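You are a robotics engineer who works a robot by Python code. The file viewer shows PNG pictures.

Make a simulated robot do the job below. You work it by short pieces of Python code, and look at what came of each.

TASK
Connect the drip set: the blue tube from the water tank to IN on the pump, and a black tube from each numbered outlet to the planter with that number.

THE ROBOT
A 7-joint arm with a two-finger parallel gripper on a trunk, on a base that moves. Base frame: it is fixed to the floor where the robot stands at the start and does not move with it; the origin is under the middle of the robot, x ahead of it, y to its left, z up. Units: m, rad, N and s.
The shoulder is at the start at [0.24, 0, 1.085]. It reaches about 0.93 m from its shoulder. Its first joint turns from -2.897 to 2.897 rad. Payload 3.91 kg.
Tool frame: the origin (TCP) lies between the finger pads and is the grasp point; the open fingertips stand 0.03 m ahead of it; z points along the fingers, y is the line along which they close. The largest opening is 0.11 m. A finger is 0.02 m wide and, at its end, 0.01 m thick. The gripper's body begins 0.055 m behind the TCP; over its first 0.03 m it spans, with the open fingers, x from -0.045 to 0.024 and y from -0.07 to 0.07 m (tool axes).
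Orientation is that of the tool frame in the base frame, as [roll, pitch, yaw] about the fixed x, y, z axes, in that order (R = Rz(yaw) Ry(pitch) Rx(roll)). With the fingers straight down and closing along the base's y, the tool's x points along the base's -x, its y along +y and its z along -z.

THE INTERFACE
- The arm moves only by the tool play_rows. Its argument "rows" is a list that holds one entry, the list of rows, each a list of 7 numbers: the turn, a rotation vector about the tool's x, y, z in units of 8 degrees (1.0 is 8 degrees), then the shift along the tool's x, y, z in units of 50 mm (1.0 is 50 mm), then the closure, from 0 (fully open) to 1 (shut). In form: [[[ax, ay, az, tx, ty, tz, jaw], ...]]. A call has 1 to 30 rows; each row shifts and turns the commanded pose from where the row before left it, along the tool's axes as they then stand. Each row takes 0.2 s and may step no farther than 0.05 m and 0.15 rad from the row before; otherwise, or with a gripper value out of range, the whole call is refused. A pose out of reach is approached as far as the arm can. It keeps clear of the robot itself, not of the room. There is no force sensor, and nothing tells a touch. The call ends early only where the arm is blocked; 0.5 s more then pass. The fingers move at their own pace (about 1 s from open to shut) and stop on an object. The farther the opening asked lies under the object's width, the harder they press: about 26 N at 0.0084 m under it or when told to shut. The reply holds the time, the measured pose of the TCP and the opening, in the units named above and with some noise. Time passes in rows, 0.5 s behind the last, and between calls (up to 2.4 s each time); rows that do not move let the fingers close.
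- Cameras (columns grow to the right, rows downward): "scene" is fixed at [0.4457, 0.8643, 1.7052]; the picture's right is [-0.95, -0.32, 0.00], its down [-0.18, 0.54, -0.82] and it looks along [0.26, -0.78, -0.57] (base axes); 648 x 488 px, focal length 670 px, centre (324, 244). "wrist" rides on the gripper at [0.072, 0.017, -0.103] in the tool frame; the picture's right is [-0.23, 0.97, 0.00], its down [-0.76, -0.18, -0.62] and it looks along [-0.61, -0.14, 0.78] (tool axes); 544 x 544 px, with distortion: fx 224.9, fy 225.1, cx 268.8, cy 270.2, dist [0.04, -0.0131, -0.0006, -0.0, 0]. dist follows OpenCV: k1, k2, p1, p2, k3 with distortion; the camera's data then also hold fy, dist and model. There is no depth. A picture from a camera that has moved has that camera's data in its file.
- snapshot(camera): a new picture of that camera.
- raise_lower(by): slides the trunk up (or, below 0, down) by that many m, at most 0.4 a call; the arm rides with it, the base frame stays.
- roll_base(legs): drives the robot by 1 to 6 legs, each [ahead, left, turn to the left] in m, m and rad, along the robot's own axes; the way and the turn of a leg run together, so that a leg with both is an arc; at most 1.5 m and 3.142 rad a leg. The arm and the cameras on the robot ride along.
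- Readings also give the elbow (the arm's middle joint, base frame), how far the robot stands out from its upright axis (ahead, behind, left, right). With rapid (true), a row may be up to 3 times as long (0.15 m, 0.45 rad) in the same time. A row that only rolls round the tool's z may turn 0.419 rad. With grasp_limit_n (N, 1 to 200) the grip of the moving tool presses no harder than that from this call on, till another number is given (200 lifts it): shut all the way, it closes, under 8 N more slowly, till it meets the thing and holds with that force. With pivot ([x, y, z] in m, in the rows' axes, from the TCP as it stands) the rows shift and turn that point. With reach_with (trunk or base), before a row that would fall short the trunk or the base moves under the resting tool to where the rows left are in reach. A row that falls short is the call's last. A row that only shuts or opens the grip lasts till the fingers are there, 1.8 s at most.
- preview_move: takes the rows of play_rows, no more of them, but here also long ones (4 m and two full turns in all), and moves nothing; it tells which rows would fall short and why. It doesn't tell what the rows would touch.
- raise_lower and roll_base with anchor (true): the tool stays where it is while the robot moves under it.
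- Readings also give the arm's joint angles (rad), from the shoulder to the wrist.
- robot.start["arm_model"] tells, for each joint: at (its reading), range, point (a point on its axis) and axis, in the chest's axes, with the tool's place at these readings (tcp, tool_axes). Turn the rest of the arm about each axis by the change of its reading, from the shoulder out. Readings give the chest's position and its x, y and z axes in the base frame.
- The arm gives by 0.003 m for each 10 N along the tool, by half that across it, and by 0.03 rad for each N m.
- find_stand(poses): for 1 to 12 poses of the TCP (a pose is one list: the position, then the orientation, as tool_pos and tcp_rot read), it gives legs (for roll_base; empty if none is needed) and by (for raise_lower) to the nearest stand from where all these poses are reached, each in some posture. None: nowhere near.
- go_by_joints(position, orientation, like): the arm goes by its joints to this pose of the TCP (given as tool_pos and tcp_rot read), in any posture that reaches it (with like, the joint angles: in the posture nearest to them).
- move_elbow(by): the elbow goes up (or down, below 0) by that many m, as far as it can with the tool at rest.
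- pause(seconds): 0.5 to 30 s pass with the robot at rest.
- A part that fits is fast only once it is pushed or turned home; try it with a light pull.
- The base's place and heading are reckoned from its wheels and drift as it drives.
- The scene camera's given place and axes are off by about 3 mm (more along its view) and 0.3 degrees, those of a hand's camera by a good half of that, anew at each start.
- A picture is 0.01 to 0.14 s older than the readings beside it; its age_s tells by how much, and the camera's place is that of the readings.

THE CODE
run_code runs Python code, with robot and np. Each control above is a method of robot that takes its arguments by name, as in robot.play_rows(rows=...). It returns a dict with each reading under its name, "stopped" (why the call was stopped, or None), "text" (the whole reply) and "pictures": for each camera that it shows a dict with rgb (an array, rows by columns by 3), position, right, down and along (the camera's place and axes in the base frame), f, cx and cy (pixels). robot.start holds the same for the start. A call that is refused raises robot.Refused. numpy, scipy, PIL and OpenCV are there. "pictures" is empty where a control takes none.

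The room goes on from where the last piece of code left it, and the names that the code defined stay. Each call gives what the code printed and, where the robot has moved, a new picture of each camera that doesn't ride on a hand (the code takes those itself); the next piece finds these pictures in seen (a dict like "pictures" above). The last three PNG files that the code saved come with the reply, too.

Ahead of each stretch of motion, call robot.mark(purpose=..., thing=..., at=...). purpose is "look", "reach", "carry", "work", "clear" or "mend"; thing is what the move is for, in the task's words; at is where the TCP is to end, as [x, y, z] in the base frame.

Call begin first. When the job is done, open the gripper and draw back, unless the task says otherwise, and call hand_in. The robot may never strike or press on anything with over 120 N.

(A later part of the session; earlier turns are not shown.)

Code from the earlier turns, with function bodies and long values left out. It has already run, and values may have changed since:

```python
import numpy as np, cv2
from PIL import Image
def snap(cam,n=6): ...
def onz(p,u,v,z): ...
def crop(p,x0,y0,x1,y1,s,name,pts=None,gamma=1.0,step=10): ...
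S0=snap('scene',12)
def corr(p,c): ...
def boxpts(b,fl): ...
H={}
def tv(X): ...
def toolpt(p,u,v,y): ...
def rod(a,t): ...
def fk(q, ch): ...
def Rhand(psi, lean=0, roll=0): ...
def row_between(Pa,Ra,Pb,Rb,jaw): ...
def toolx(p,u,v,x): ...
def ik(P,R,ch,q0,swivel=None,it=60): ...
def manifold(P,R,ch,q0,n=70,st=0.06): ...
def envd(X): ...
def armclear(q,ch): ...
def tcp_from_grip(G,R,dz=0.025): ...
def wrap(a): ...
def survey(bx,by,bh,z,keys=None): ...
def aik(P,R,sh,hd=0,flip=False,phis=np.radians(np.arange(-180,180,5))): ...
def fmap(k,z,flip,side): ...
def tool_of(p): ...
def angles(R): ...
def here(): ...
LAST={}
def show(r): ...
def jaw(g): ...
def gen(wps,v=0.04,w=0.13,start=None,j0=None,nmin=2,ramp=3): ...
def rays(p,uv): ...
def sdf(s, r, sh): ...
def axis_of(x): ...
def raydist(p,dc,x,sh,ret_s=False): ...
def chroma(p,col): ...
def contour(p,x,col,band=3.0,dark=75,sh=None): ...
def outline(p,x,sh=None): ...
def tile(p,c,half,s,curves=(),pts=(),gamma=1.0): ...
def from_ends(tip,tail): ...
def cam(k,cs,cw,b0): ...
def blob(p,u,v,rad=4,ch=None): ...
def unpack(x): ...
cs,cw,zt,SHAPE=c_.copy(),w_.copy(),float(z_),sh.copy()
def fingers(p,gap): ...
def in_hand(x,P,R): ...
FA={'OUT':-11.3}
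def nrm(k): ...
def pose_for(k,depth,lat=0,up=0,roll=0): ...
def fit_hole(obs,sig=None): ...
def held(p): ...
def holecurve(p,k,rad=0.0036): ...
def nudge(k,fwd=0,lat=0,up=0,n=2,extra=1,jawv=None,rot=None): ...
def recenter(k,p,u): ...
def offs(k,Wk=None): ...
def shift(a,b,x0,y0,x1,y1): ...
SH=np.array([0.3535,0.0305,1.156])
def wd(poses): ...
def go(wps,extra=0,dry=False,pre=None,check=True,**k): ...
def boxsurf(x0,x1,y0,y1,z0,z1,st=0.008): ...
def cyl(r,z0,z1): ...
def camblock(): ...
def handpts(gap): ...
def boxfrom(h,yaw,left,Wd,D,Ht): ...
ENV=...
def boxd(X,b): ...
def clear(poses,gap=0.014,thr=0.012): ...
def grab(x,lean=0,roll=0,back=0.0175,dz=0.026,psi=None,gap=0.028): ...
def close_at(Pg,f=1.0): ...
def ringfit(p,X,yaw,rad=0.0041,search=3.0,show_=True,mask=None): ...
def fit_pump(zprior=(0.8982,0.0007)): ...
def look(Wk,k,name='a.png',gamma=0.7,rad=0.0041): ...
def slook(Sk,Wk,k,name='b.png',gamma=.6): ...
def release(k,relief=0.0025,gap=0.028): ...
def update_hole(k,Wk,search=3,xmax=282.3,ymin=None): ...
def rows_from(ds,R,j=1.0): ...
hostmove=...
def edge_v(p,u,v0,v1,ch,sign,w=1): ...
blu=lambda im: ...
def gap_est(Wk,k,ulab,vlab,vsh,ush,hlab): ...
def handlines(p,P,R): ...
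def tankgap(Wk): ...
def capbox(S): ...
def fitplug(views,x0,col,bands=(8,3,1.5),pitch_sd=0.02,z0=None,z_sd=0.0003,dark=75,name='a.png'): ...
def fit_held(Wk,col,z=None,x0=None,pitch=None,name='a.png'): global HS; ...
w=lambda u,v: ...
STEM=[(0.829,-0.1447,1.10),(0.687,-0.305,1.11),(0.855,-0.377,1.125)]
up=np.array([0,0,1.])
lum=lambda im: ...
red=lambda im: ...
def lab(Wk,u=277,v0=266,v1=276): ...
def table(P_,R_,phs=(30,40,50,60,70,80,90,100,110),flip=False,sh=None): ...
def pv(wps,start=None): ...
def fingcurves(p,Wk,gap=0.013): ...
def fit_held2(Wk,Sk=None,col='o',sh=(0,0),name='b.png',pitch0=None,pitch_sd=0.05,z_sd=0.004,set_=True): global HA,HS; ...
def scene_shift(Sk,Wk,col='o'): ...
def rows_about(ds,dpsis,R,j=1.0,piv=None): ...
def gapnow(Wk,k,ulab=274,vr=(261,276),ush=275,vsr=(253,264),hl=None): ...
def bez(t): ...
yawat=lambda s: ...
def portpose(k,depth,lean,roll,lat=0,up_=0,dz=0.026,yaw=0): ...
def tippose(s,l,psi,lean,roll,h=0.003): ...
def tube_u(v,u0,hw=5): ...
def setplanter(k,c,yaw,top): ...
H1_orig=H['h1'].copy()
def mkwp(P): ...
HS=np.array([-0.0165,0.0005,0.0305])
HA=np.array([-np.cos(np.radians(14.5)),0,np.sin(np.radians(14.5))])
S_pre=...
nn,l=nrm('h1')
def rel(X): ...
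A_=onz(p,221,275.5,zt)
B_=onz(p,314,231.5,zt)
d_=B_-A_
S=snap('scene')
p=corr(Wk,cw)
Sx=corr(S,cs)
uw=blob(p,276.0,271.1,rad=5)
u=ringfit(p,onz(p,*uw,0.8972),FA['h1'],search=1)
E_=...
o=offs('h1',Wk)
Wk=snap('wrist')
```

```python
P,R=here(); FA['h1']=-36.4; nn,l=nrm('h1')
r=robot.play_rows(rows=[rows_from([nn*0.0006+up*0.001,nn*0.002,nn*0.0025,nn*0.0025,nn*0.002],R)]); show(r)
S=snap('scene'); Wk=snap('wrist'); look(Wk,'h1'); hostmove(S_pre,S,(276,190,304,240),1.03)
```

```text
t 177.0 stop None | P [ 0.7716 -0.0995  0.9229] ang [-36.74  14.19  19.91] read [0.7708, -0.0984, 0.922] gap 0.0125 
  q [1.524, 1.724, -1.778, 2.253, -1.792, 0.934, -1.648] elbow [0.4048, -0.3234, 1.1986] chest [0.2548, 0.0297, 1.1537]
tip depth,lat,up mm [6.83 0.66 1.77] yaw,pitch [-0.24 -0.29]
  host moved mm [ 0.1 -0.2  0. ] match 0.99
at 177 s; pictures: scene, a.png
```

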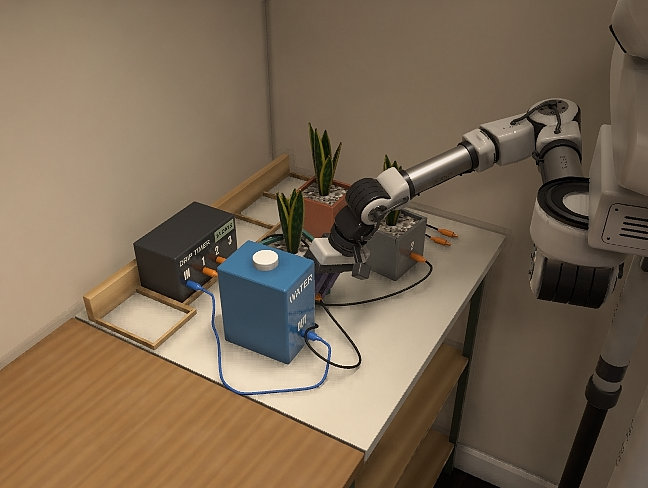

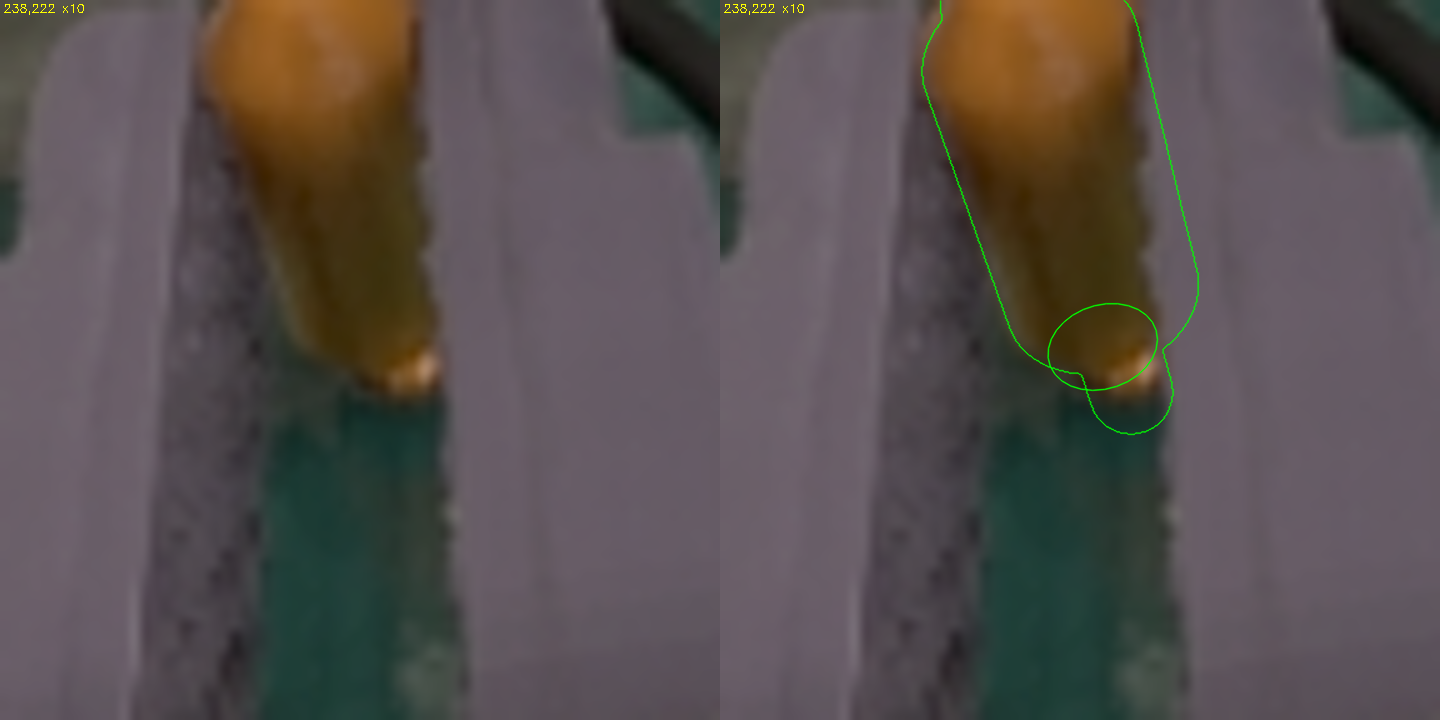

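```python
def leafd(X,skip=()):
    out=[]
    for j,(x,y,z) in enumerate(STEM):
        if j+1 in skip: continue
        rad=0.014+0.022*np.clip((X[:,2]-0.96)/0.11,0,1); h=np.hypot(X[:,0]-x,X[:,1]-y)-rad
        out.append(np.where(X[:,2]<z,h,np.hypot(np.maximum(h,0),X[:,2]-z)))
    return np.min(out,0)
def armclear(poses,phi,skip=()):
    res=[]
    for P_,R_ in poses:
        Q,m,c,E,ph=aik(P_,R_,SH,0,False,np.radians([phi])); E=E[0]; Wp=P_-0.205*R_[:,2]; s=np.linspace(0,1,25)[:,None]
        F=E+s*(Wp-E); rad=np.where(s[:,0]<0.4,0.052,0.042)
        res.append(min((leafd(F,skip)-rad).min(),leafd(E[None],skip)[0]-0.07))
    return np.round(res,3)
def phi_now():
    P_,R_=here(); E=np.array(LAST['r']['elbow']); Q,m,c,E2,ph=aik(P_,R_,SH,0,False,np.radians(np.arange(0,140,1.))); return ph[np.argmin(np.linalg.norm(E2-E,axis=1))]
print('phi',phi_now())
nP,lP=nrm('o2'); O2=np.array([1.0103,-0.1394,0.8975])
def pf(X): d=np.array(X)-O2; return np.round([d@nP,d@lP],4)
def plan_push(port,yaw,segs):
    """segs: (forward, turn deg, roll); the port's sideways motion follows from the turn"""
    out=[]; port=np.array(port,float)
    for f,dt,roll in segs:
        a=np.radians(yaw+dt/2); n=np.array([np.cos(a),np.sin(a),0]); l=np.array([-n[1],n[0],0])
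        port=port+n*f-l*np.radians(dt)/11.3; yaw+=dt; out.append((port.copy(),yaw,roll))
    return out
P,R=here(); mouth=HS+HA*0.0045; A0=angles(R); M0=P+R@mouth; print(pf(M0),pf(H['h1']))
segs=[(0.004,0,19),(0.007,0,18),(0.009,0,16),(0.010,0,14),(0.010,0.5,12),(0.010,1.5,10),(0.009,3,8),(0.009,4,5),(0.008,4,2),(0.008,4,0),(0.008,4,-2),(0.007,2.7,-3),(0.005,1.6,-4),(0.003,0,-4)]
pl=plan_push(M0,A0[0],segs); poses=[]
for port,yaw,roll in pl:
    R_=Rhand(yaw,A0[1],roll); poses.append((port-R_@mouth,R_))
    a=np.radians(yaw); n=np.array([np.cos(a),np.sin(a),0]); l=np.array([-n[1],n[0],0]); print(pf(port),round(yaw,1),'back-left',pf(port+n*0.108+l*0.054),'back-right',pf(port+n*0.108-l*0.054))
keep=(ENV.pop('p1'),STEM[0]); STEM[0]=(5,5,0); clear(poses,thr=0.025); print(armclear(poses,phi_now()),armclear(poses,60)); ENV['p1'],STEM[0]=keep
rows=[];P_,R_=P,R
for Pn,Rn in poses: rows.append([float(i) for i in row_between(P_,R_,Pn,Rn,1.0)]); P_,R_=Pn,Rn
print(robot.preview_move(rows=[rows])['text'])
```

```text
phi 78.0
[-0.2126 -0.0119] [-0.2114 -0.0132]
[-0.209  -0.0136] -36.7 back-left [-0.0883 -0.0109] back-right [-0.1345 -0.1085]
[-0.2027 -0.0166] -36.7 back-left [-0.082  -0.0139] back-right [-0.1281 -0.1115]
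[-0.1946 -0.0204] -36.7 back-left [-0.0738 -0.0177] back-right [-0.12   -0.1154]
[-0.1855 -0.0247] -36.7 back-left [-0.0648 -0.022 ] back-right [-0.111  -0.1197]
[-0.1768 -0.0296] -36.2 back-left [-0.0561 -0.0259] back-right [-0.1014 -0.1239]
[-0.1686 -0.0358] -34.7 back-left [-0.048  -0.0289] back-right [-0.0908 -0.1281]
[-0.162  -0.0435] -31.7 back-left [-0.0419 -0.0303] back-right [-0.0794 -0.1316]
[-0.1554 -0.0521] -27.7 back-left [-0.0365 -0.0306] back-right [-0.0669 -0.1343]
[-0.1491 -0.0601] -23.7 back-left [-0.0321 -0.0303] back-right [-0.0551 -0.1359]
[-0.1424 -0.0676] -19.7 back-left [-0.0277 -0.0298] back-right [-0.0433 -0.1366]
[-0.1351 -0.0746] -15.7 back-left [-0.0233 -0.0289] back-right [-0.0314 -0.1366]
[-0.1283 -0.0792] -13.0 back-left [-0.0189 -0.0282] back-right [-0.0219 -0.1361]
[-0.1233 -0.0817] -11.4 back-left [-0.0154 -0.0277] back-right [-0.0153 -0.1357]
[-0.1203 -0.0817] -11.4 back-left [-0.0124 -0.0277] back-right [-0.0123 -0.1357]
  clearance: {('body', 'tank'): (0.0167, 0)}
[0.067 0.062 0.057 0.053 0.047 0.042 0.037 0.031 0.028 0.023 0.019 0.015
 0.013 0.013] [0.075 0.072 0.07  0.067 0.065 0.061 0.056 0.053 0.051 0.047 0.043 0.04
 0.039 0.039]
every row is in reach
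at 177 s; pictures: scene
```

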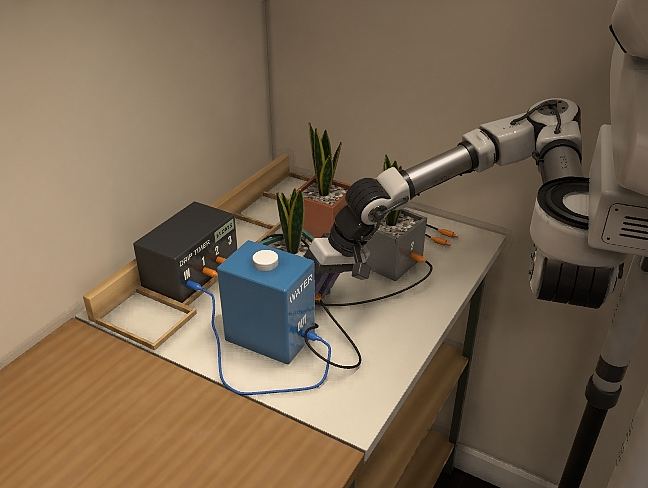

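```python
r=robot.move_elbow(by=0.065); show(r)
r=robot.play_rows(rows=[rows[:2]]); show(r)
S=snap('scene'); Wk=snap('wrist'); look(Wk,'h1'); hostmove(S_pre,S,(276,190,304,240),1.03)
```

```text
t 177.9 stop None | P [ 0.772  -0.0997  0.9227] ang [-36.78  14.23  19.95] read [0.7712, -0.0986, 0.9219] gap 0.0125 
  q [1.478, 1.883, -1.874, 2.251, -1.749, 0.766, -1.6] elbow [0.4194, -0.3106, 1.255] chest [0.253, 0.0307, 1.1556]
t 178.7 stop None | P [ 0.7799 -0.1057  0.9229] ang [-36.61  14.36  18.3 ] read [0.7808, -0.1041, 0.9224] gap 0.0125 
  q [1.45, 1.892, -1.876, 2.218, -1.728, 0.787, -1.621] elbow [0.4326, -0.3086, 1.2608] chest [0.2531, 0.0307, 1.1555]
tip depth,lat,up mm [17.21 -0.06  1.61] yaw,pitch [-0.17 -0.14]
  host moved mm [ 8.  -6.4  0. ] match 0.85
at 179 s; pictures: scene, a.png
```

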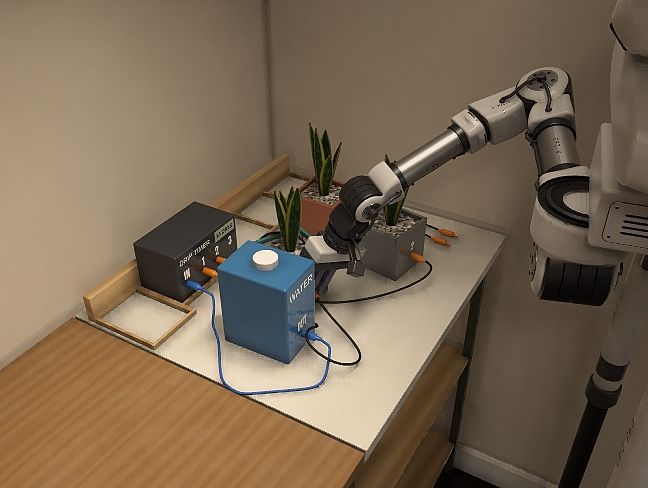

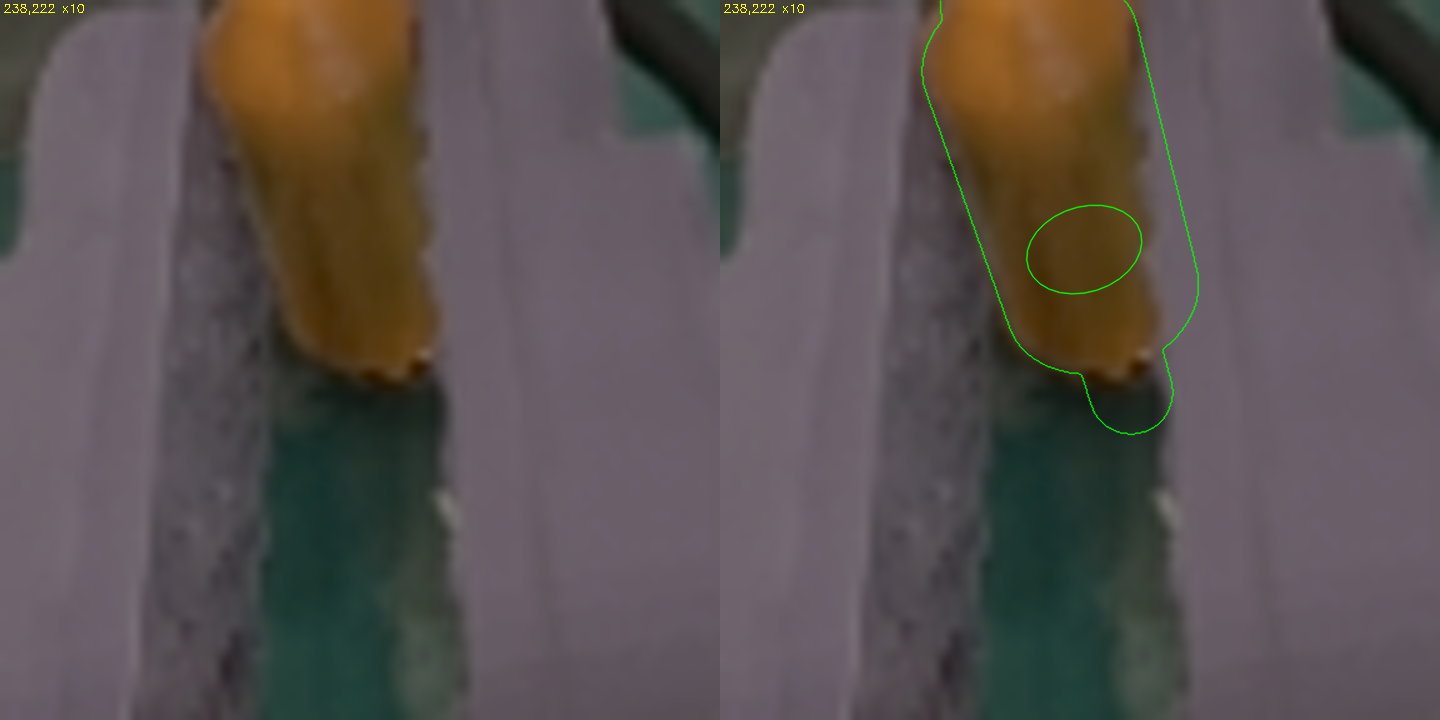

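```python
robot.mark(purpose='work',thing='black tube plug into planter 1, braced on the tray rail',at=[float(i) for i in poses[-1][0]])
r=robot.play_rows(rows=[rows[2:]]); show(r); FA['h1']=-11.4
S=snap('scene'); Wk=snap('wrist'); P,R=here(); print(pf(P+R@mouth)); look(Wk,'h1'); gapnow(Wk,'h1',ulab=277,vr=(263,276),ush=275,vsr=(255,262))
crop(corr(S,cs),160,140,360,330,5,'b.png',gamma=.7); Image.fromarray(Wk['rgb']).resize((1088,1088),Image.LANCZOS).save('c.png')
```

```text
t 181.4 stop None | P [ 0.8471 -0.1901  0.9237] ang [-11.38  13.87  -4.12] read [0.8478, -0.188, 0.9242] gap 0.0125 
  q [1.264, 1.885, -1.908, 1.847, -1.578, 1.04, -2.361] elbow [0.4883, -0.2895, 1.2543] chest [0.2555, 0.0297, 1.1533]
[-0.122  -0.0834]
tip depth,lat,up mm [ 97.82 -70.24   0.74] yaw,pitch [-0.02 -0.63]
  label 269.65 shoulder 258.65 gap 3.82 mm
at 181 s; pictures: scene, a.png, b.png, c.png
```

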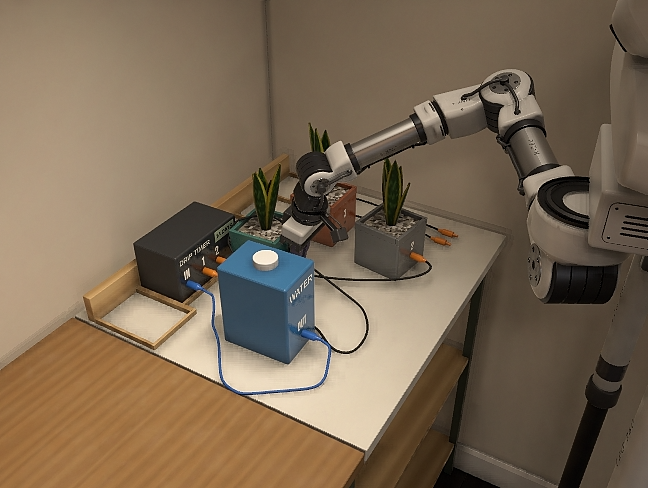

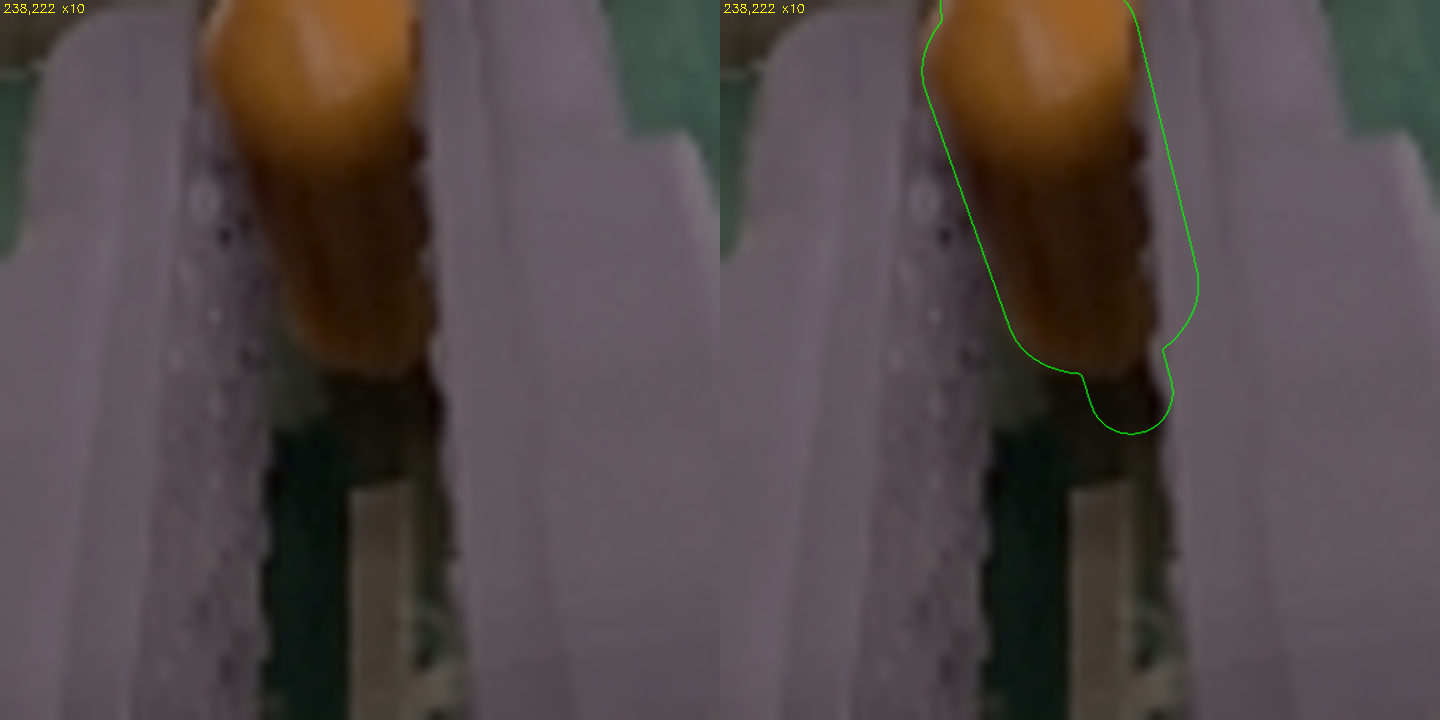

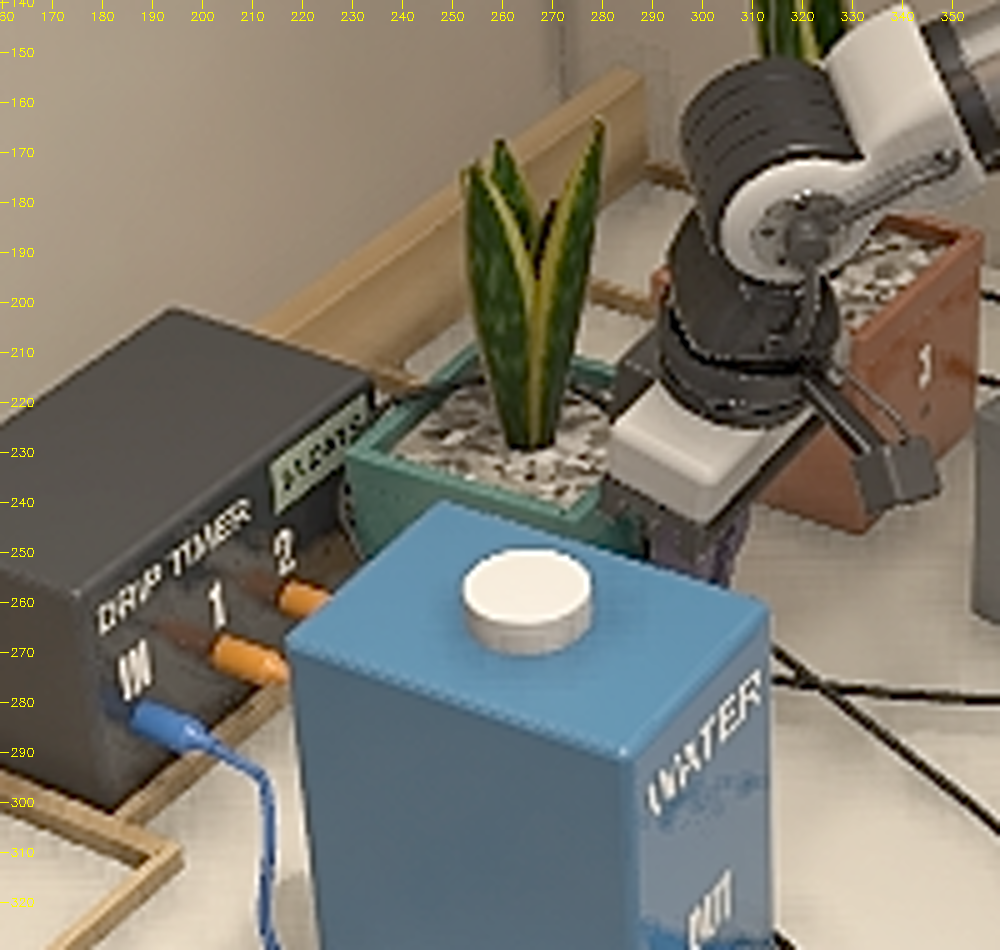

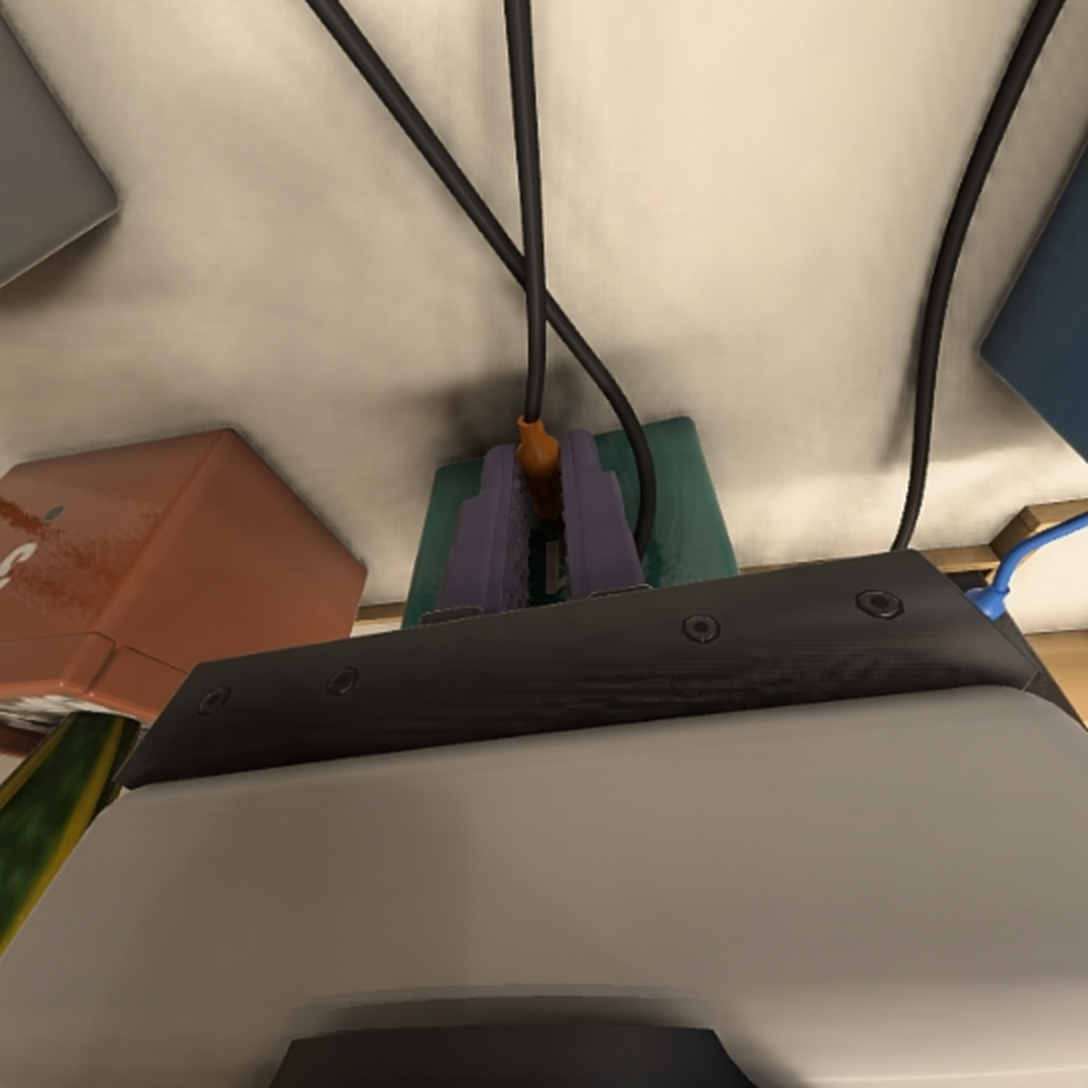

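```python
S_a=S
nudge('h1',0.010,0,0,n=4,extra=1)
S=snap('scene'); Wk=snap('wrist'); P,R=here(); print(pf(P+R@HS)); look(Wk,'h1'); gapnow(Wk,'h1',ulab=276,vr=(262,276),ush=275,vsr=(255,262)); hostmove(S_a,S,(250,160,284,228),1.03)
print(edge_v(corr(Wk,cw),276,262,276,lum,1))
```

```text
t 182.5 stop None | P [ 0.8538 -0.1895  0.9238] ang [-11.14  13.3   -3.84] read [0.8547, -0.1891, 0.9254] gap 0.0125 
  q [1.244, 1.876, -1.908, 1.813, -1.56, 1.051, -2.384] elbow [0.4925, -0.2886, 1.2533] chest [0.2538, 0.0302, 1.1542]
  asked [10.  0.  0.] moved [6.48 1.87 0.14] rot [0.39 0.51 0.2 ]
[-0.1203 -0.0813]
tip depth,lat,up mm [104.05 -68.12   0.51] yaw,pitch [ 0.18 -1.2 ]
  label 266.20 shoulder 258.45 gap 0.30 mm
  host moved mm [3.2 0.7 0. ] match 0.87
266.20000000000095
at 183 s; pictures: scene, a.png
```

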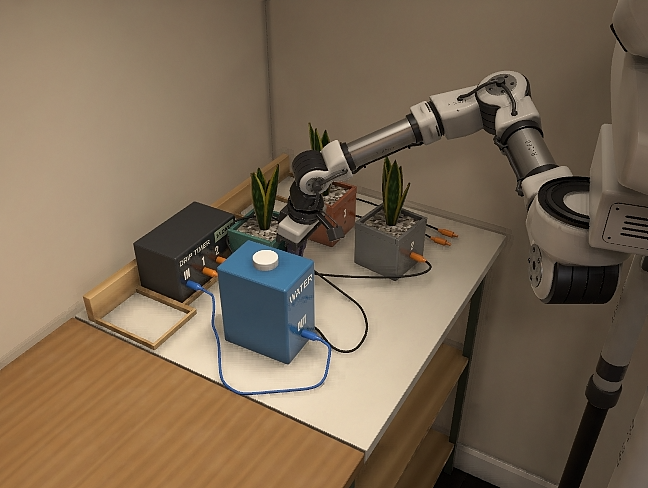

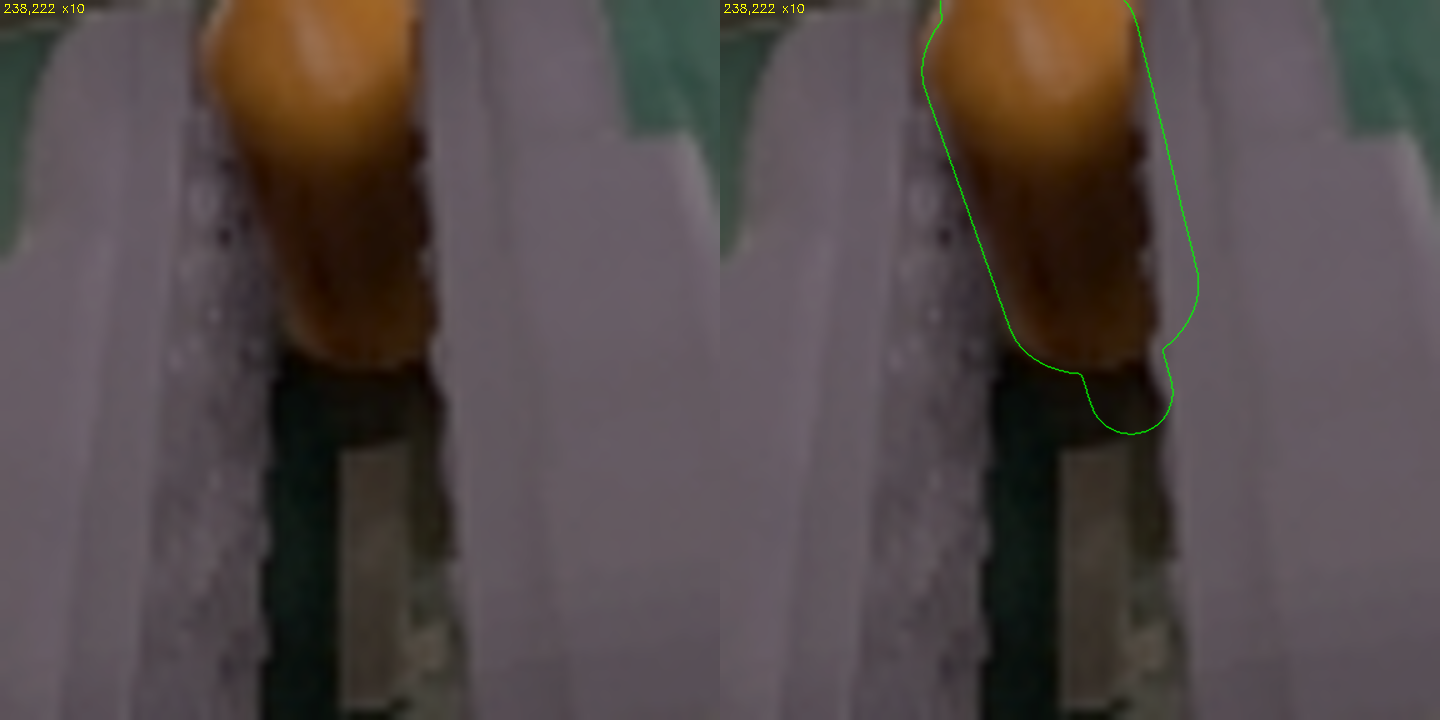

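```python
P,R=here(); now=P+R@HS; A0=angles(R)
def tow_plan(now,yaw0,target,steps):
    D=target-now; D[2]=0; LT=np.linalg.norm(D); u_=D/LT; beta=np.degrees(np.arctan2(-u_[1],-u_[0])); st=np.array(steps,float); st*=(LT+0.0015)/st.sum(); cum=np.r_[0,np.cumsum(st)]
    yw=beta+np.degrees(2*np.arctan(np.tan(np.radians(yaw0-beta)/2)*np.exp(-11.3*cum)))
    return [u_*k for k in st],np.diff(yw),yw[-1]
def rows_gen(ds,dpsi,droll,R,piv):
    rows=[];poses=[];P0=here()[0]; P=P0.copy(); A=np.array(angles(R),float)
    for d,a,b in zip(ds,dpsi,droll):
        A=A+[a,0,b]; Rn=Rhand(*A); Pn=P+R@piv+np.array(d)-Rn@piv; rows.append([float(i) for i in row_between(P,R,Pn,Rn,1.0)]); P,R=Pn,Rn; poses.append((P,R))
    return rows,poses
ds,dy,yend=tow_plan(now,-11.4,H1_orig+[0,-0.002,0],[1.5,2.5,3.5,4.5,5,5,4,2]+[2,3.5,5]+[5.5]*13+[4.5,3,1.5]); print('final yaw',yend)
pre=[-nP*0.001,-nP*0.002+up*0.0015,-nP*0.003+up*0.0025]
rows,poses=rows_gen(pre+ds,[0,0,0]+list(dy),[5,4,1]+[0]*len(ds),R,HS)
keep=(ENV.pop('p1'),STEM[0]); STEM[0]=(5,5,0); c=clear(poses,thr=0.025); print(armclear(poses[::3],phi_now())); ENV['p1'],STEM[0]=keep
print(len(rows),robot.preview_move(rows=[rows[:30]])['text'])
if all(v[0]>0.008 for v in c.values()):
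    robot.mark(purpose='work',thing='pull test, drawing planter 1 back to its place',at=[float(i) for i in poses[-1][0]])
    r=robot.play_rows(rows=[rows[:11]]); show(r); FA['h1']=angles(here()[1])[0]
    Wk=snap('wrist'); look(Wk,'h1'); gapnow(Wk,'h1',ulab=278,vr=(262,276),ush=275,vsr=(255,262)); print(edge_v(corr(Wk,cw),278,262,276,lum,1))
```

```text
final yaw -31.349788711366706
  clearance: {('body', 'tank'): (0.0208, 29)}
[0.022 0.013 0.019 0.026 0.031 0.04  0.051 0.062 0.073 0.084]
30 every row is in reach
t 185.2 stop None | P [ 0.8311 -0.1748  0.925 ] ang [-18.54  14.41   5.98] read [0.8321, -0.1734, 0.9251] gap 0.0125 
  q [1.36, 1.852, -1.861, 1.916, -1.527, 0.965, -2.258] elbow [0.4594, -0.3027, 1.2448] chest [0.2542, 0.0304, 1.1533]
tip depth,lat,up mm [ 86.12 -48.17   2.52] yaw,pitch [ 0.01 -0.09]
  label 265.20 shoulder 257.50 gap 0.30 mm
265.2000000000007
at 185 s; pictures: scene, a.png
```

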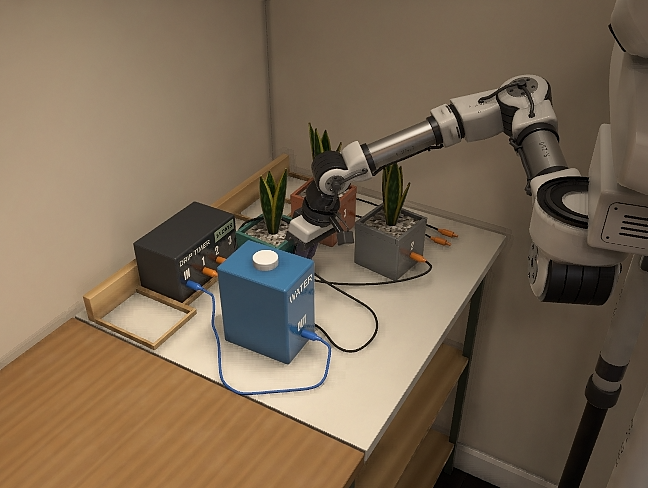

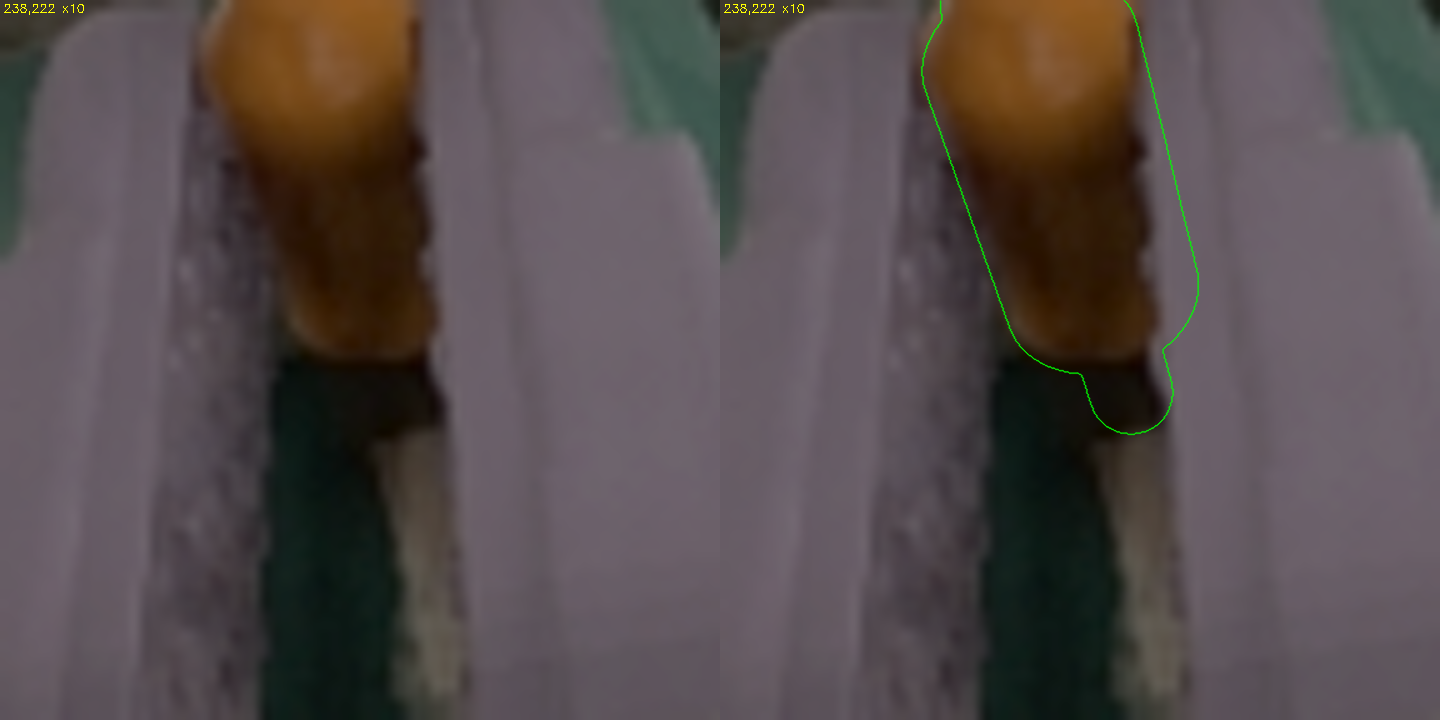

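```python
r=robot.play_rows(rows=[rows[11:]]); show(r); FA['h1']=angles(here()[1])[0]
S=snap('scene'); Wk=snap('wrist'); look(Wk,'h1'); gapnow(Wk,'h1',ulab=278,vr=(262,276),ush=275,vsr=(254,262)); print(edge_v(corr(Wk,cw),278,262,276,lum,1))
hostmove(S0,S,(286,195,312,240),1.03); P,R=here(); print('port',P+R@HS-H1_orig)
crop(corr(S,cs),160,140,480,400,3,'b.png',gamma=.7); Image.fromarray(Wk['rgb']).resize((1088,1088),Image.LANCZOS).save('c.png')
```

```text
t 189.4 stop None | P [ 0.7608 -0.1126  0.9253] ang [-31.2   14.74   6.38] read [0.762, -0.112, 0.9243] gap 0.0125 
  q [1.426, 1.881, -1.822, 2.241, -1.728, 1.025, -1.712] elbow [0.4382, -0.3073, 1.2545] chest [0.2537, 0.0305, 1.1521]
tip depth,lat,up mm [  3.56 -19.03   3.12] yaw,pitch [-0.02  0.22]
  label 265.75 shoulder 257.50 gap 0.80 mm
265.75000000000085
  host moved mm [ 0.4 -4.7  0. ] match 0.83
port [ 0.0003 -0.0028  0.0033]
at 190 s; pictures: scene, a.png, b.png, c.png
```

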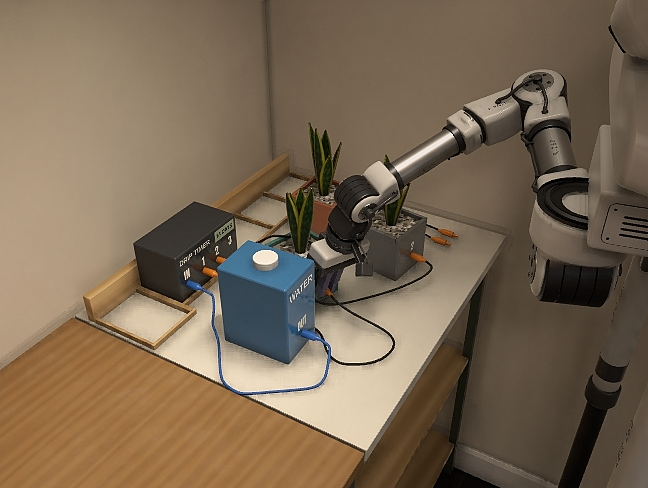

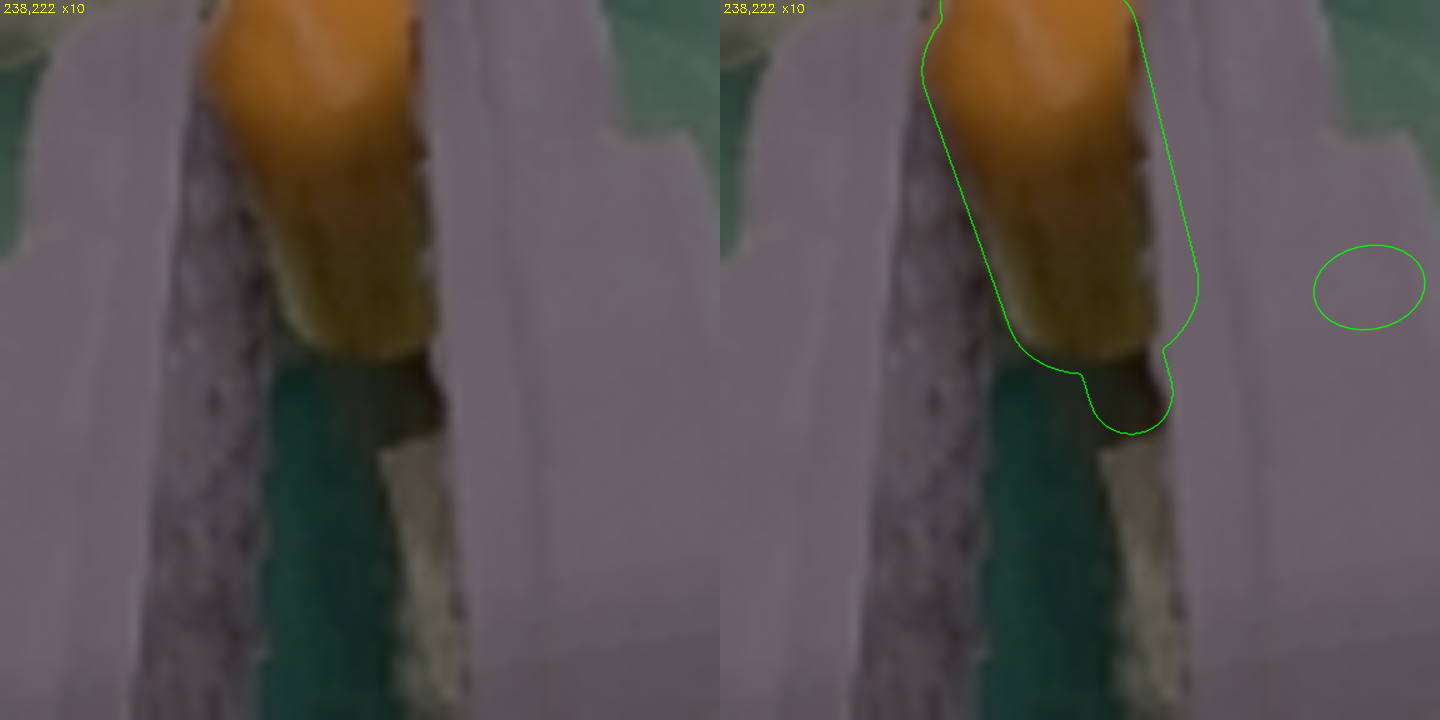

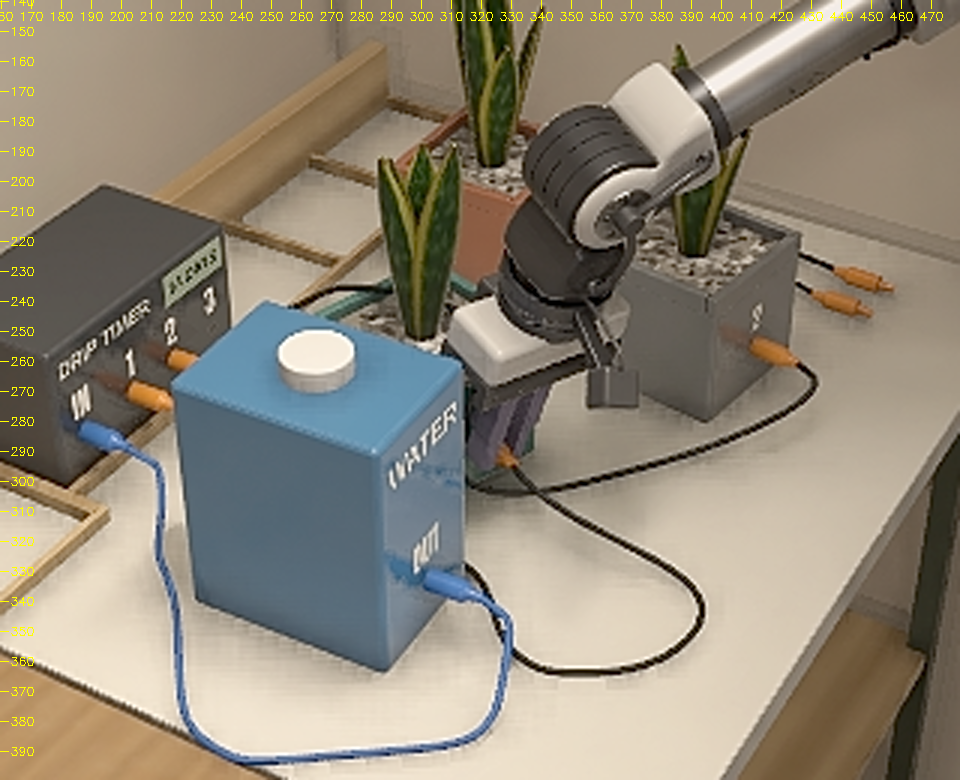

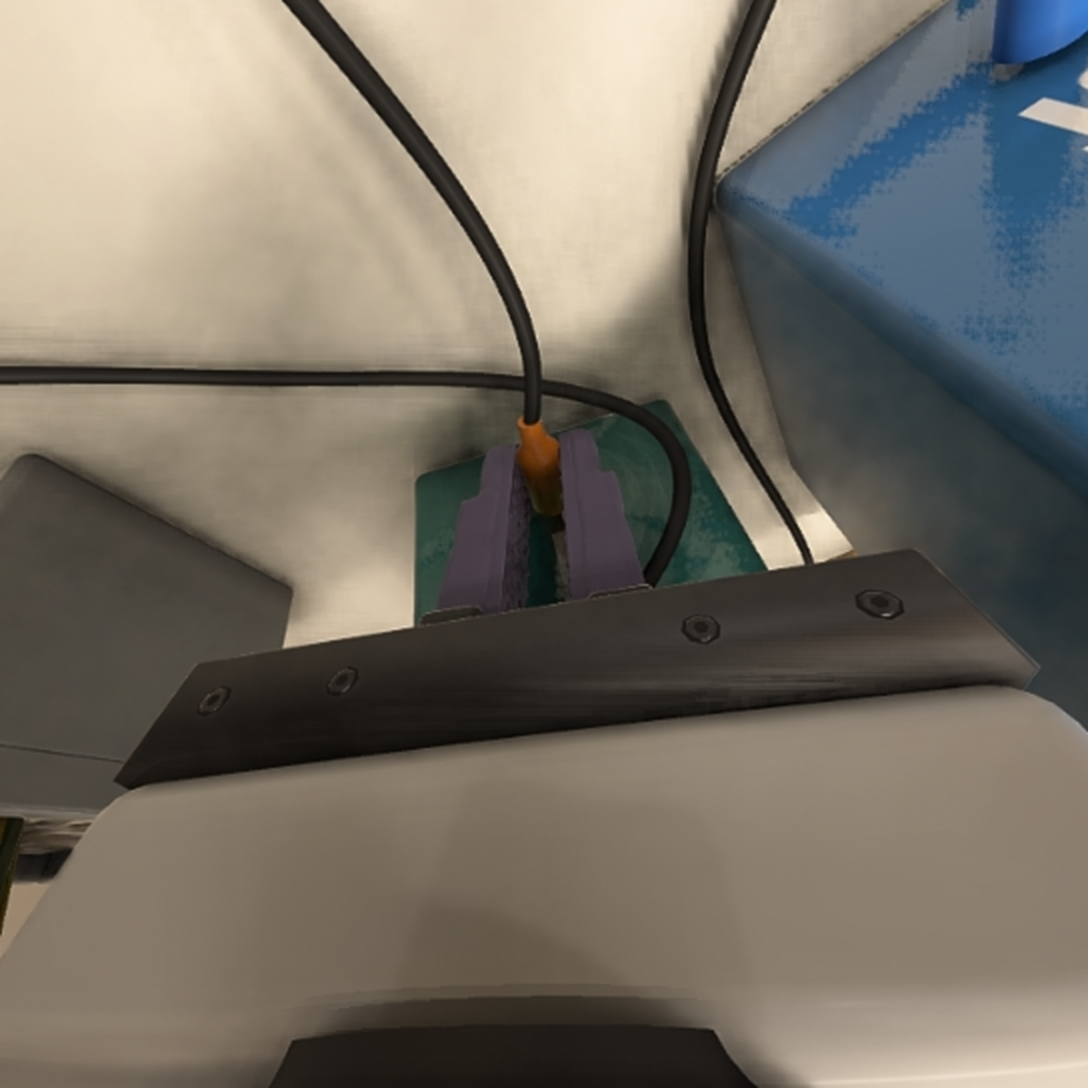

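```python
nudge('h1',0.003,0,-0.004,n=2,extra=1)
S=snap('scene'); Wk=snap('wrist',8); look(Wk,'h1'); gapnow(Wk,'h1',ulab=278,vr=(262,276),ush=275,vsr=(254,262)); print(edge_v(corr(Wk,cw),278,262,276,lum,1))
hostmove(S0,S,(286,195,312,240),1.03); P,R=here(); print('port',P+R@HS-H1_orig)
```

```text
t 190.2 stop None | P [ 0.7598 -0.1114  0.926 ] ang [-31.1   14.95   6.32] read [0.7616, -0.1116, 0.9242] gap 0.0125 
  q [1.426, 1.88, -1.826, 2.239, -1.731, 1.023, -1.71] elbow [0.4378, -0.3074, 1.2541] chest [0.253, 0.0311, 1.1535]
  asked [ 3.  0. -4.] moved [-1.13  0.35  0.68] rot [-0.15 -0.17  0.08]
tip depth,lat,up mm [  2.53 -18.64   3.94] yaw,pitch [0.06 0.45]
  label 266.10 shoulder 257.45 gap 1.17 mm
266.10000000000093
  host moved mm [ 0.1 -4.7  0. ] match 0.88
port [-0.0004 -0.002   0.0041]
at 190 s; pictures: scene, a.png
```

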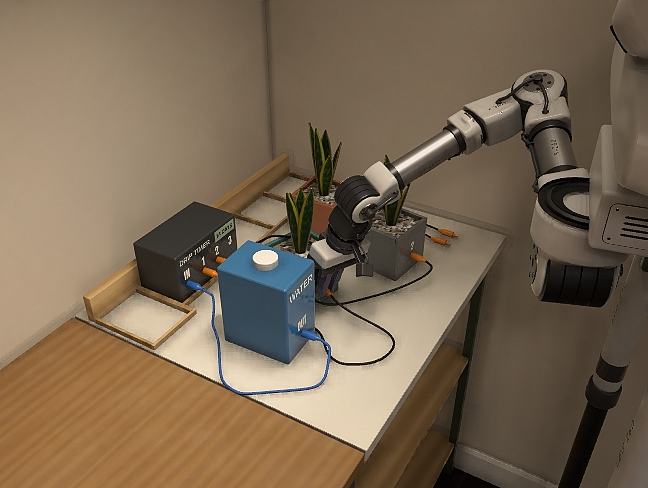

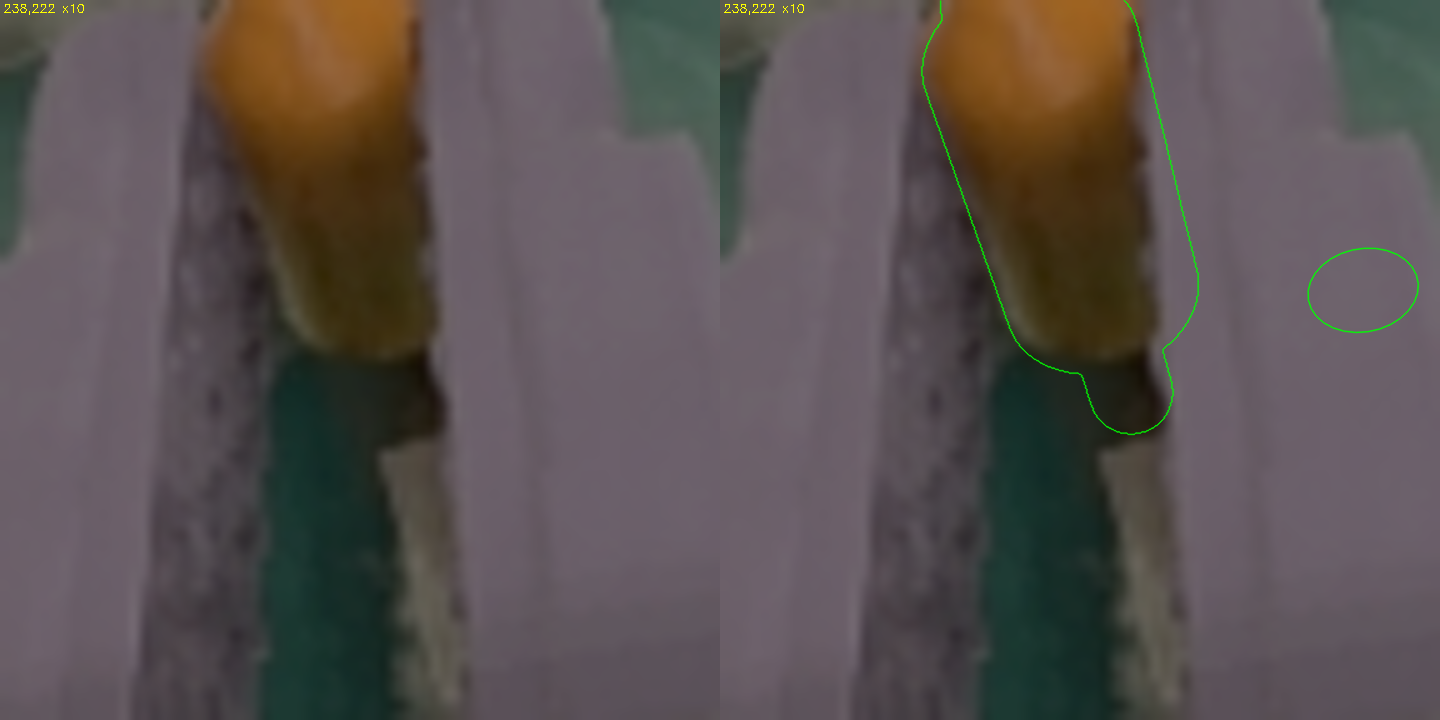

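```python
P,R=here(); nn,l=nrm('h1'); piv=HS+np.array([0.0003,0,0.001])
robot.mark(purpose='mend',thing='black tube plug in planter 1, pressed home with a twist',at=[float(i) for i in P+nn*0.006])
rows,poses=rows_gen([nn*0.002,nn*0.001,nn*0.001,nn*0.001,nn*0.001,nn*0.001],[0]*6,[0,6,6,-6,-6,0],R,piv); clear(poses,thr=0.012)
r=robot.play_rows(rows=[rows]); show(r)
S=snap('scene'); Wk=snap('wrist',8); look(Wk,'h1'); gapnow(Wk,'h1',ulab=278,vr=(262,276),ush=275,vsr=(254,262)); print(edge_v(corr(Wk,cw),278,262,276,lum,1))
hostmove(S0,S,(286,195,312,240),1.03); P,R=here(); print('port',P+R@HS-H1_orig)
```

```text
clearance: {('fing', 'p1'): (0.0066, 5)}
t 191.7 stop None | P [ 0.7632 -0.1145  0.9235] ang [-30.89  14.55   6.57] read [0.7642, -0.1127, 0.9236] gap 0.0125 
  q [1.421, 1.878, -1.826, 2.222, -1.716, 1.018, -1.733] elbow [0.4389, -0.3073, 1.2533] chest [0.2529, 0.0311, 1.1533]
tip depth,lat,up mm [  6.86 -19.19   1.19] yaw,pitch [0.31 0.05]
  label 264.70 shoulder 257.50 gap -0.23 mm
264.7500000000006
  host moved mm [ 2.7 -5.6  0. ] match 0.85
port [ 0.003  -0.0048  0.0014]
at 192 s; pictures: scene, a.png
```

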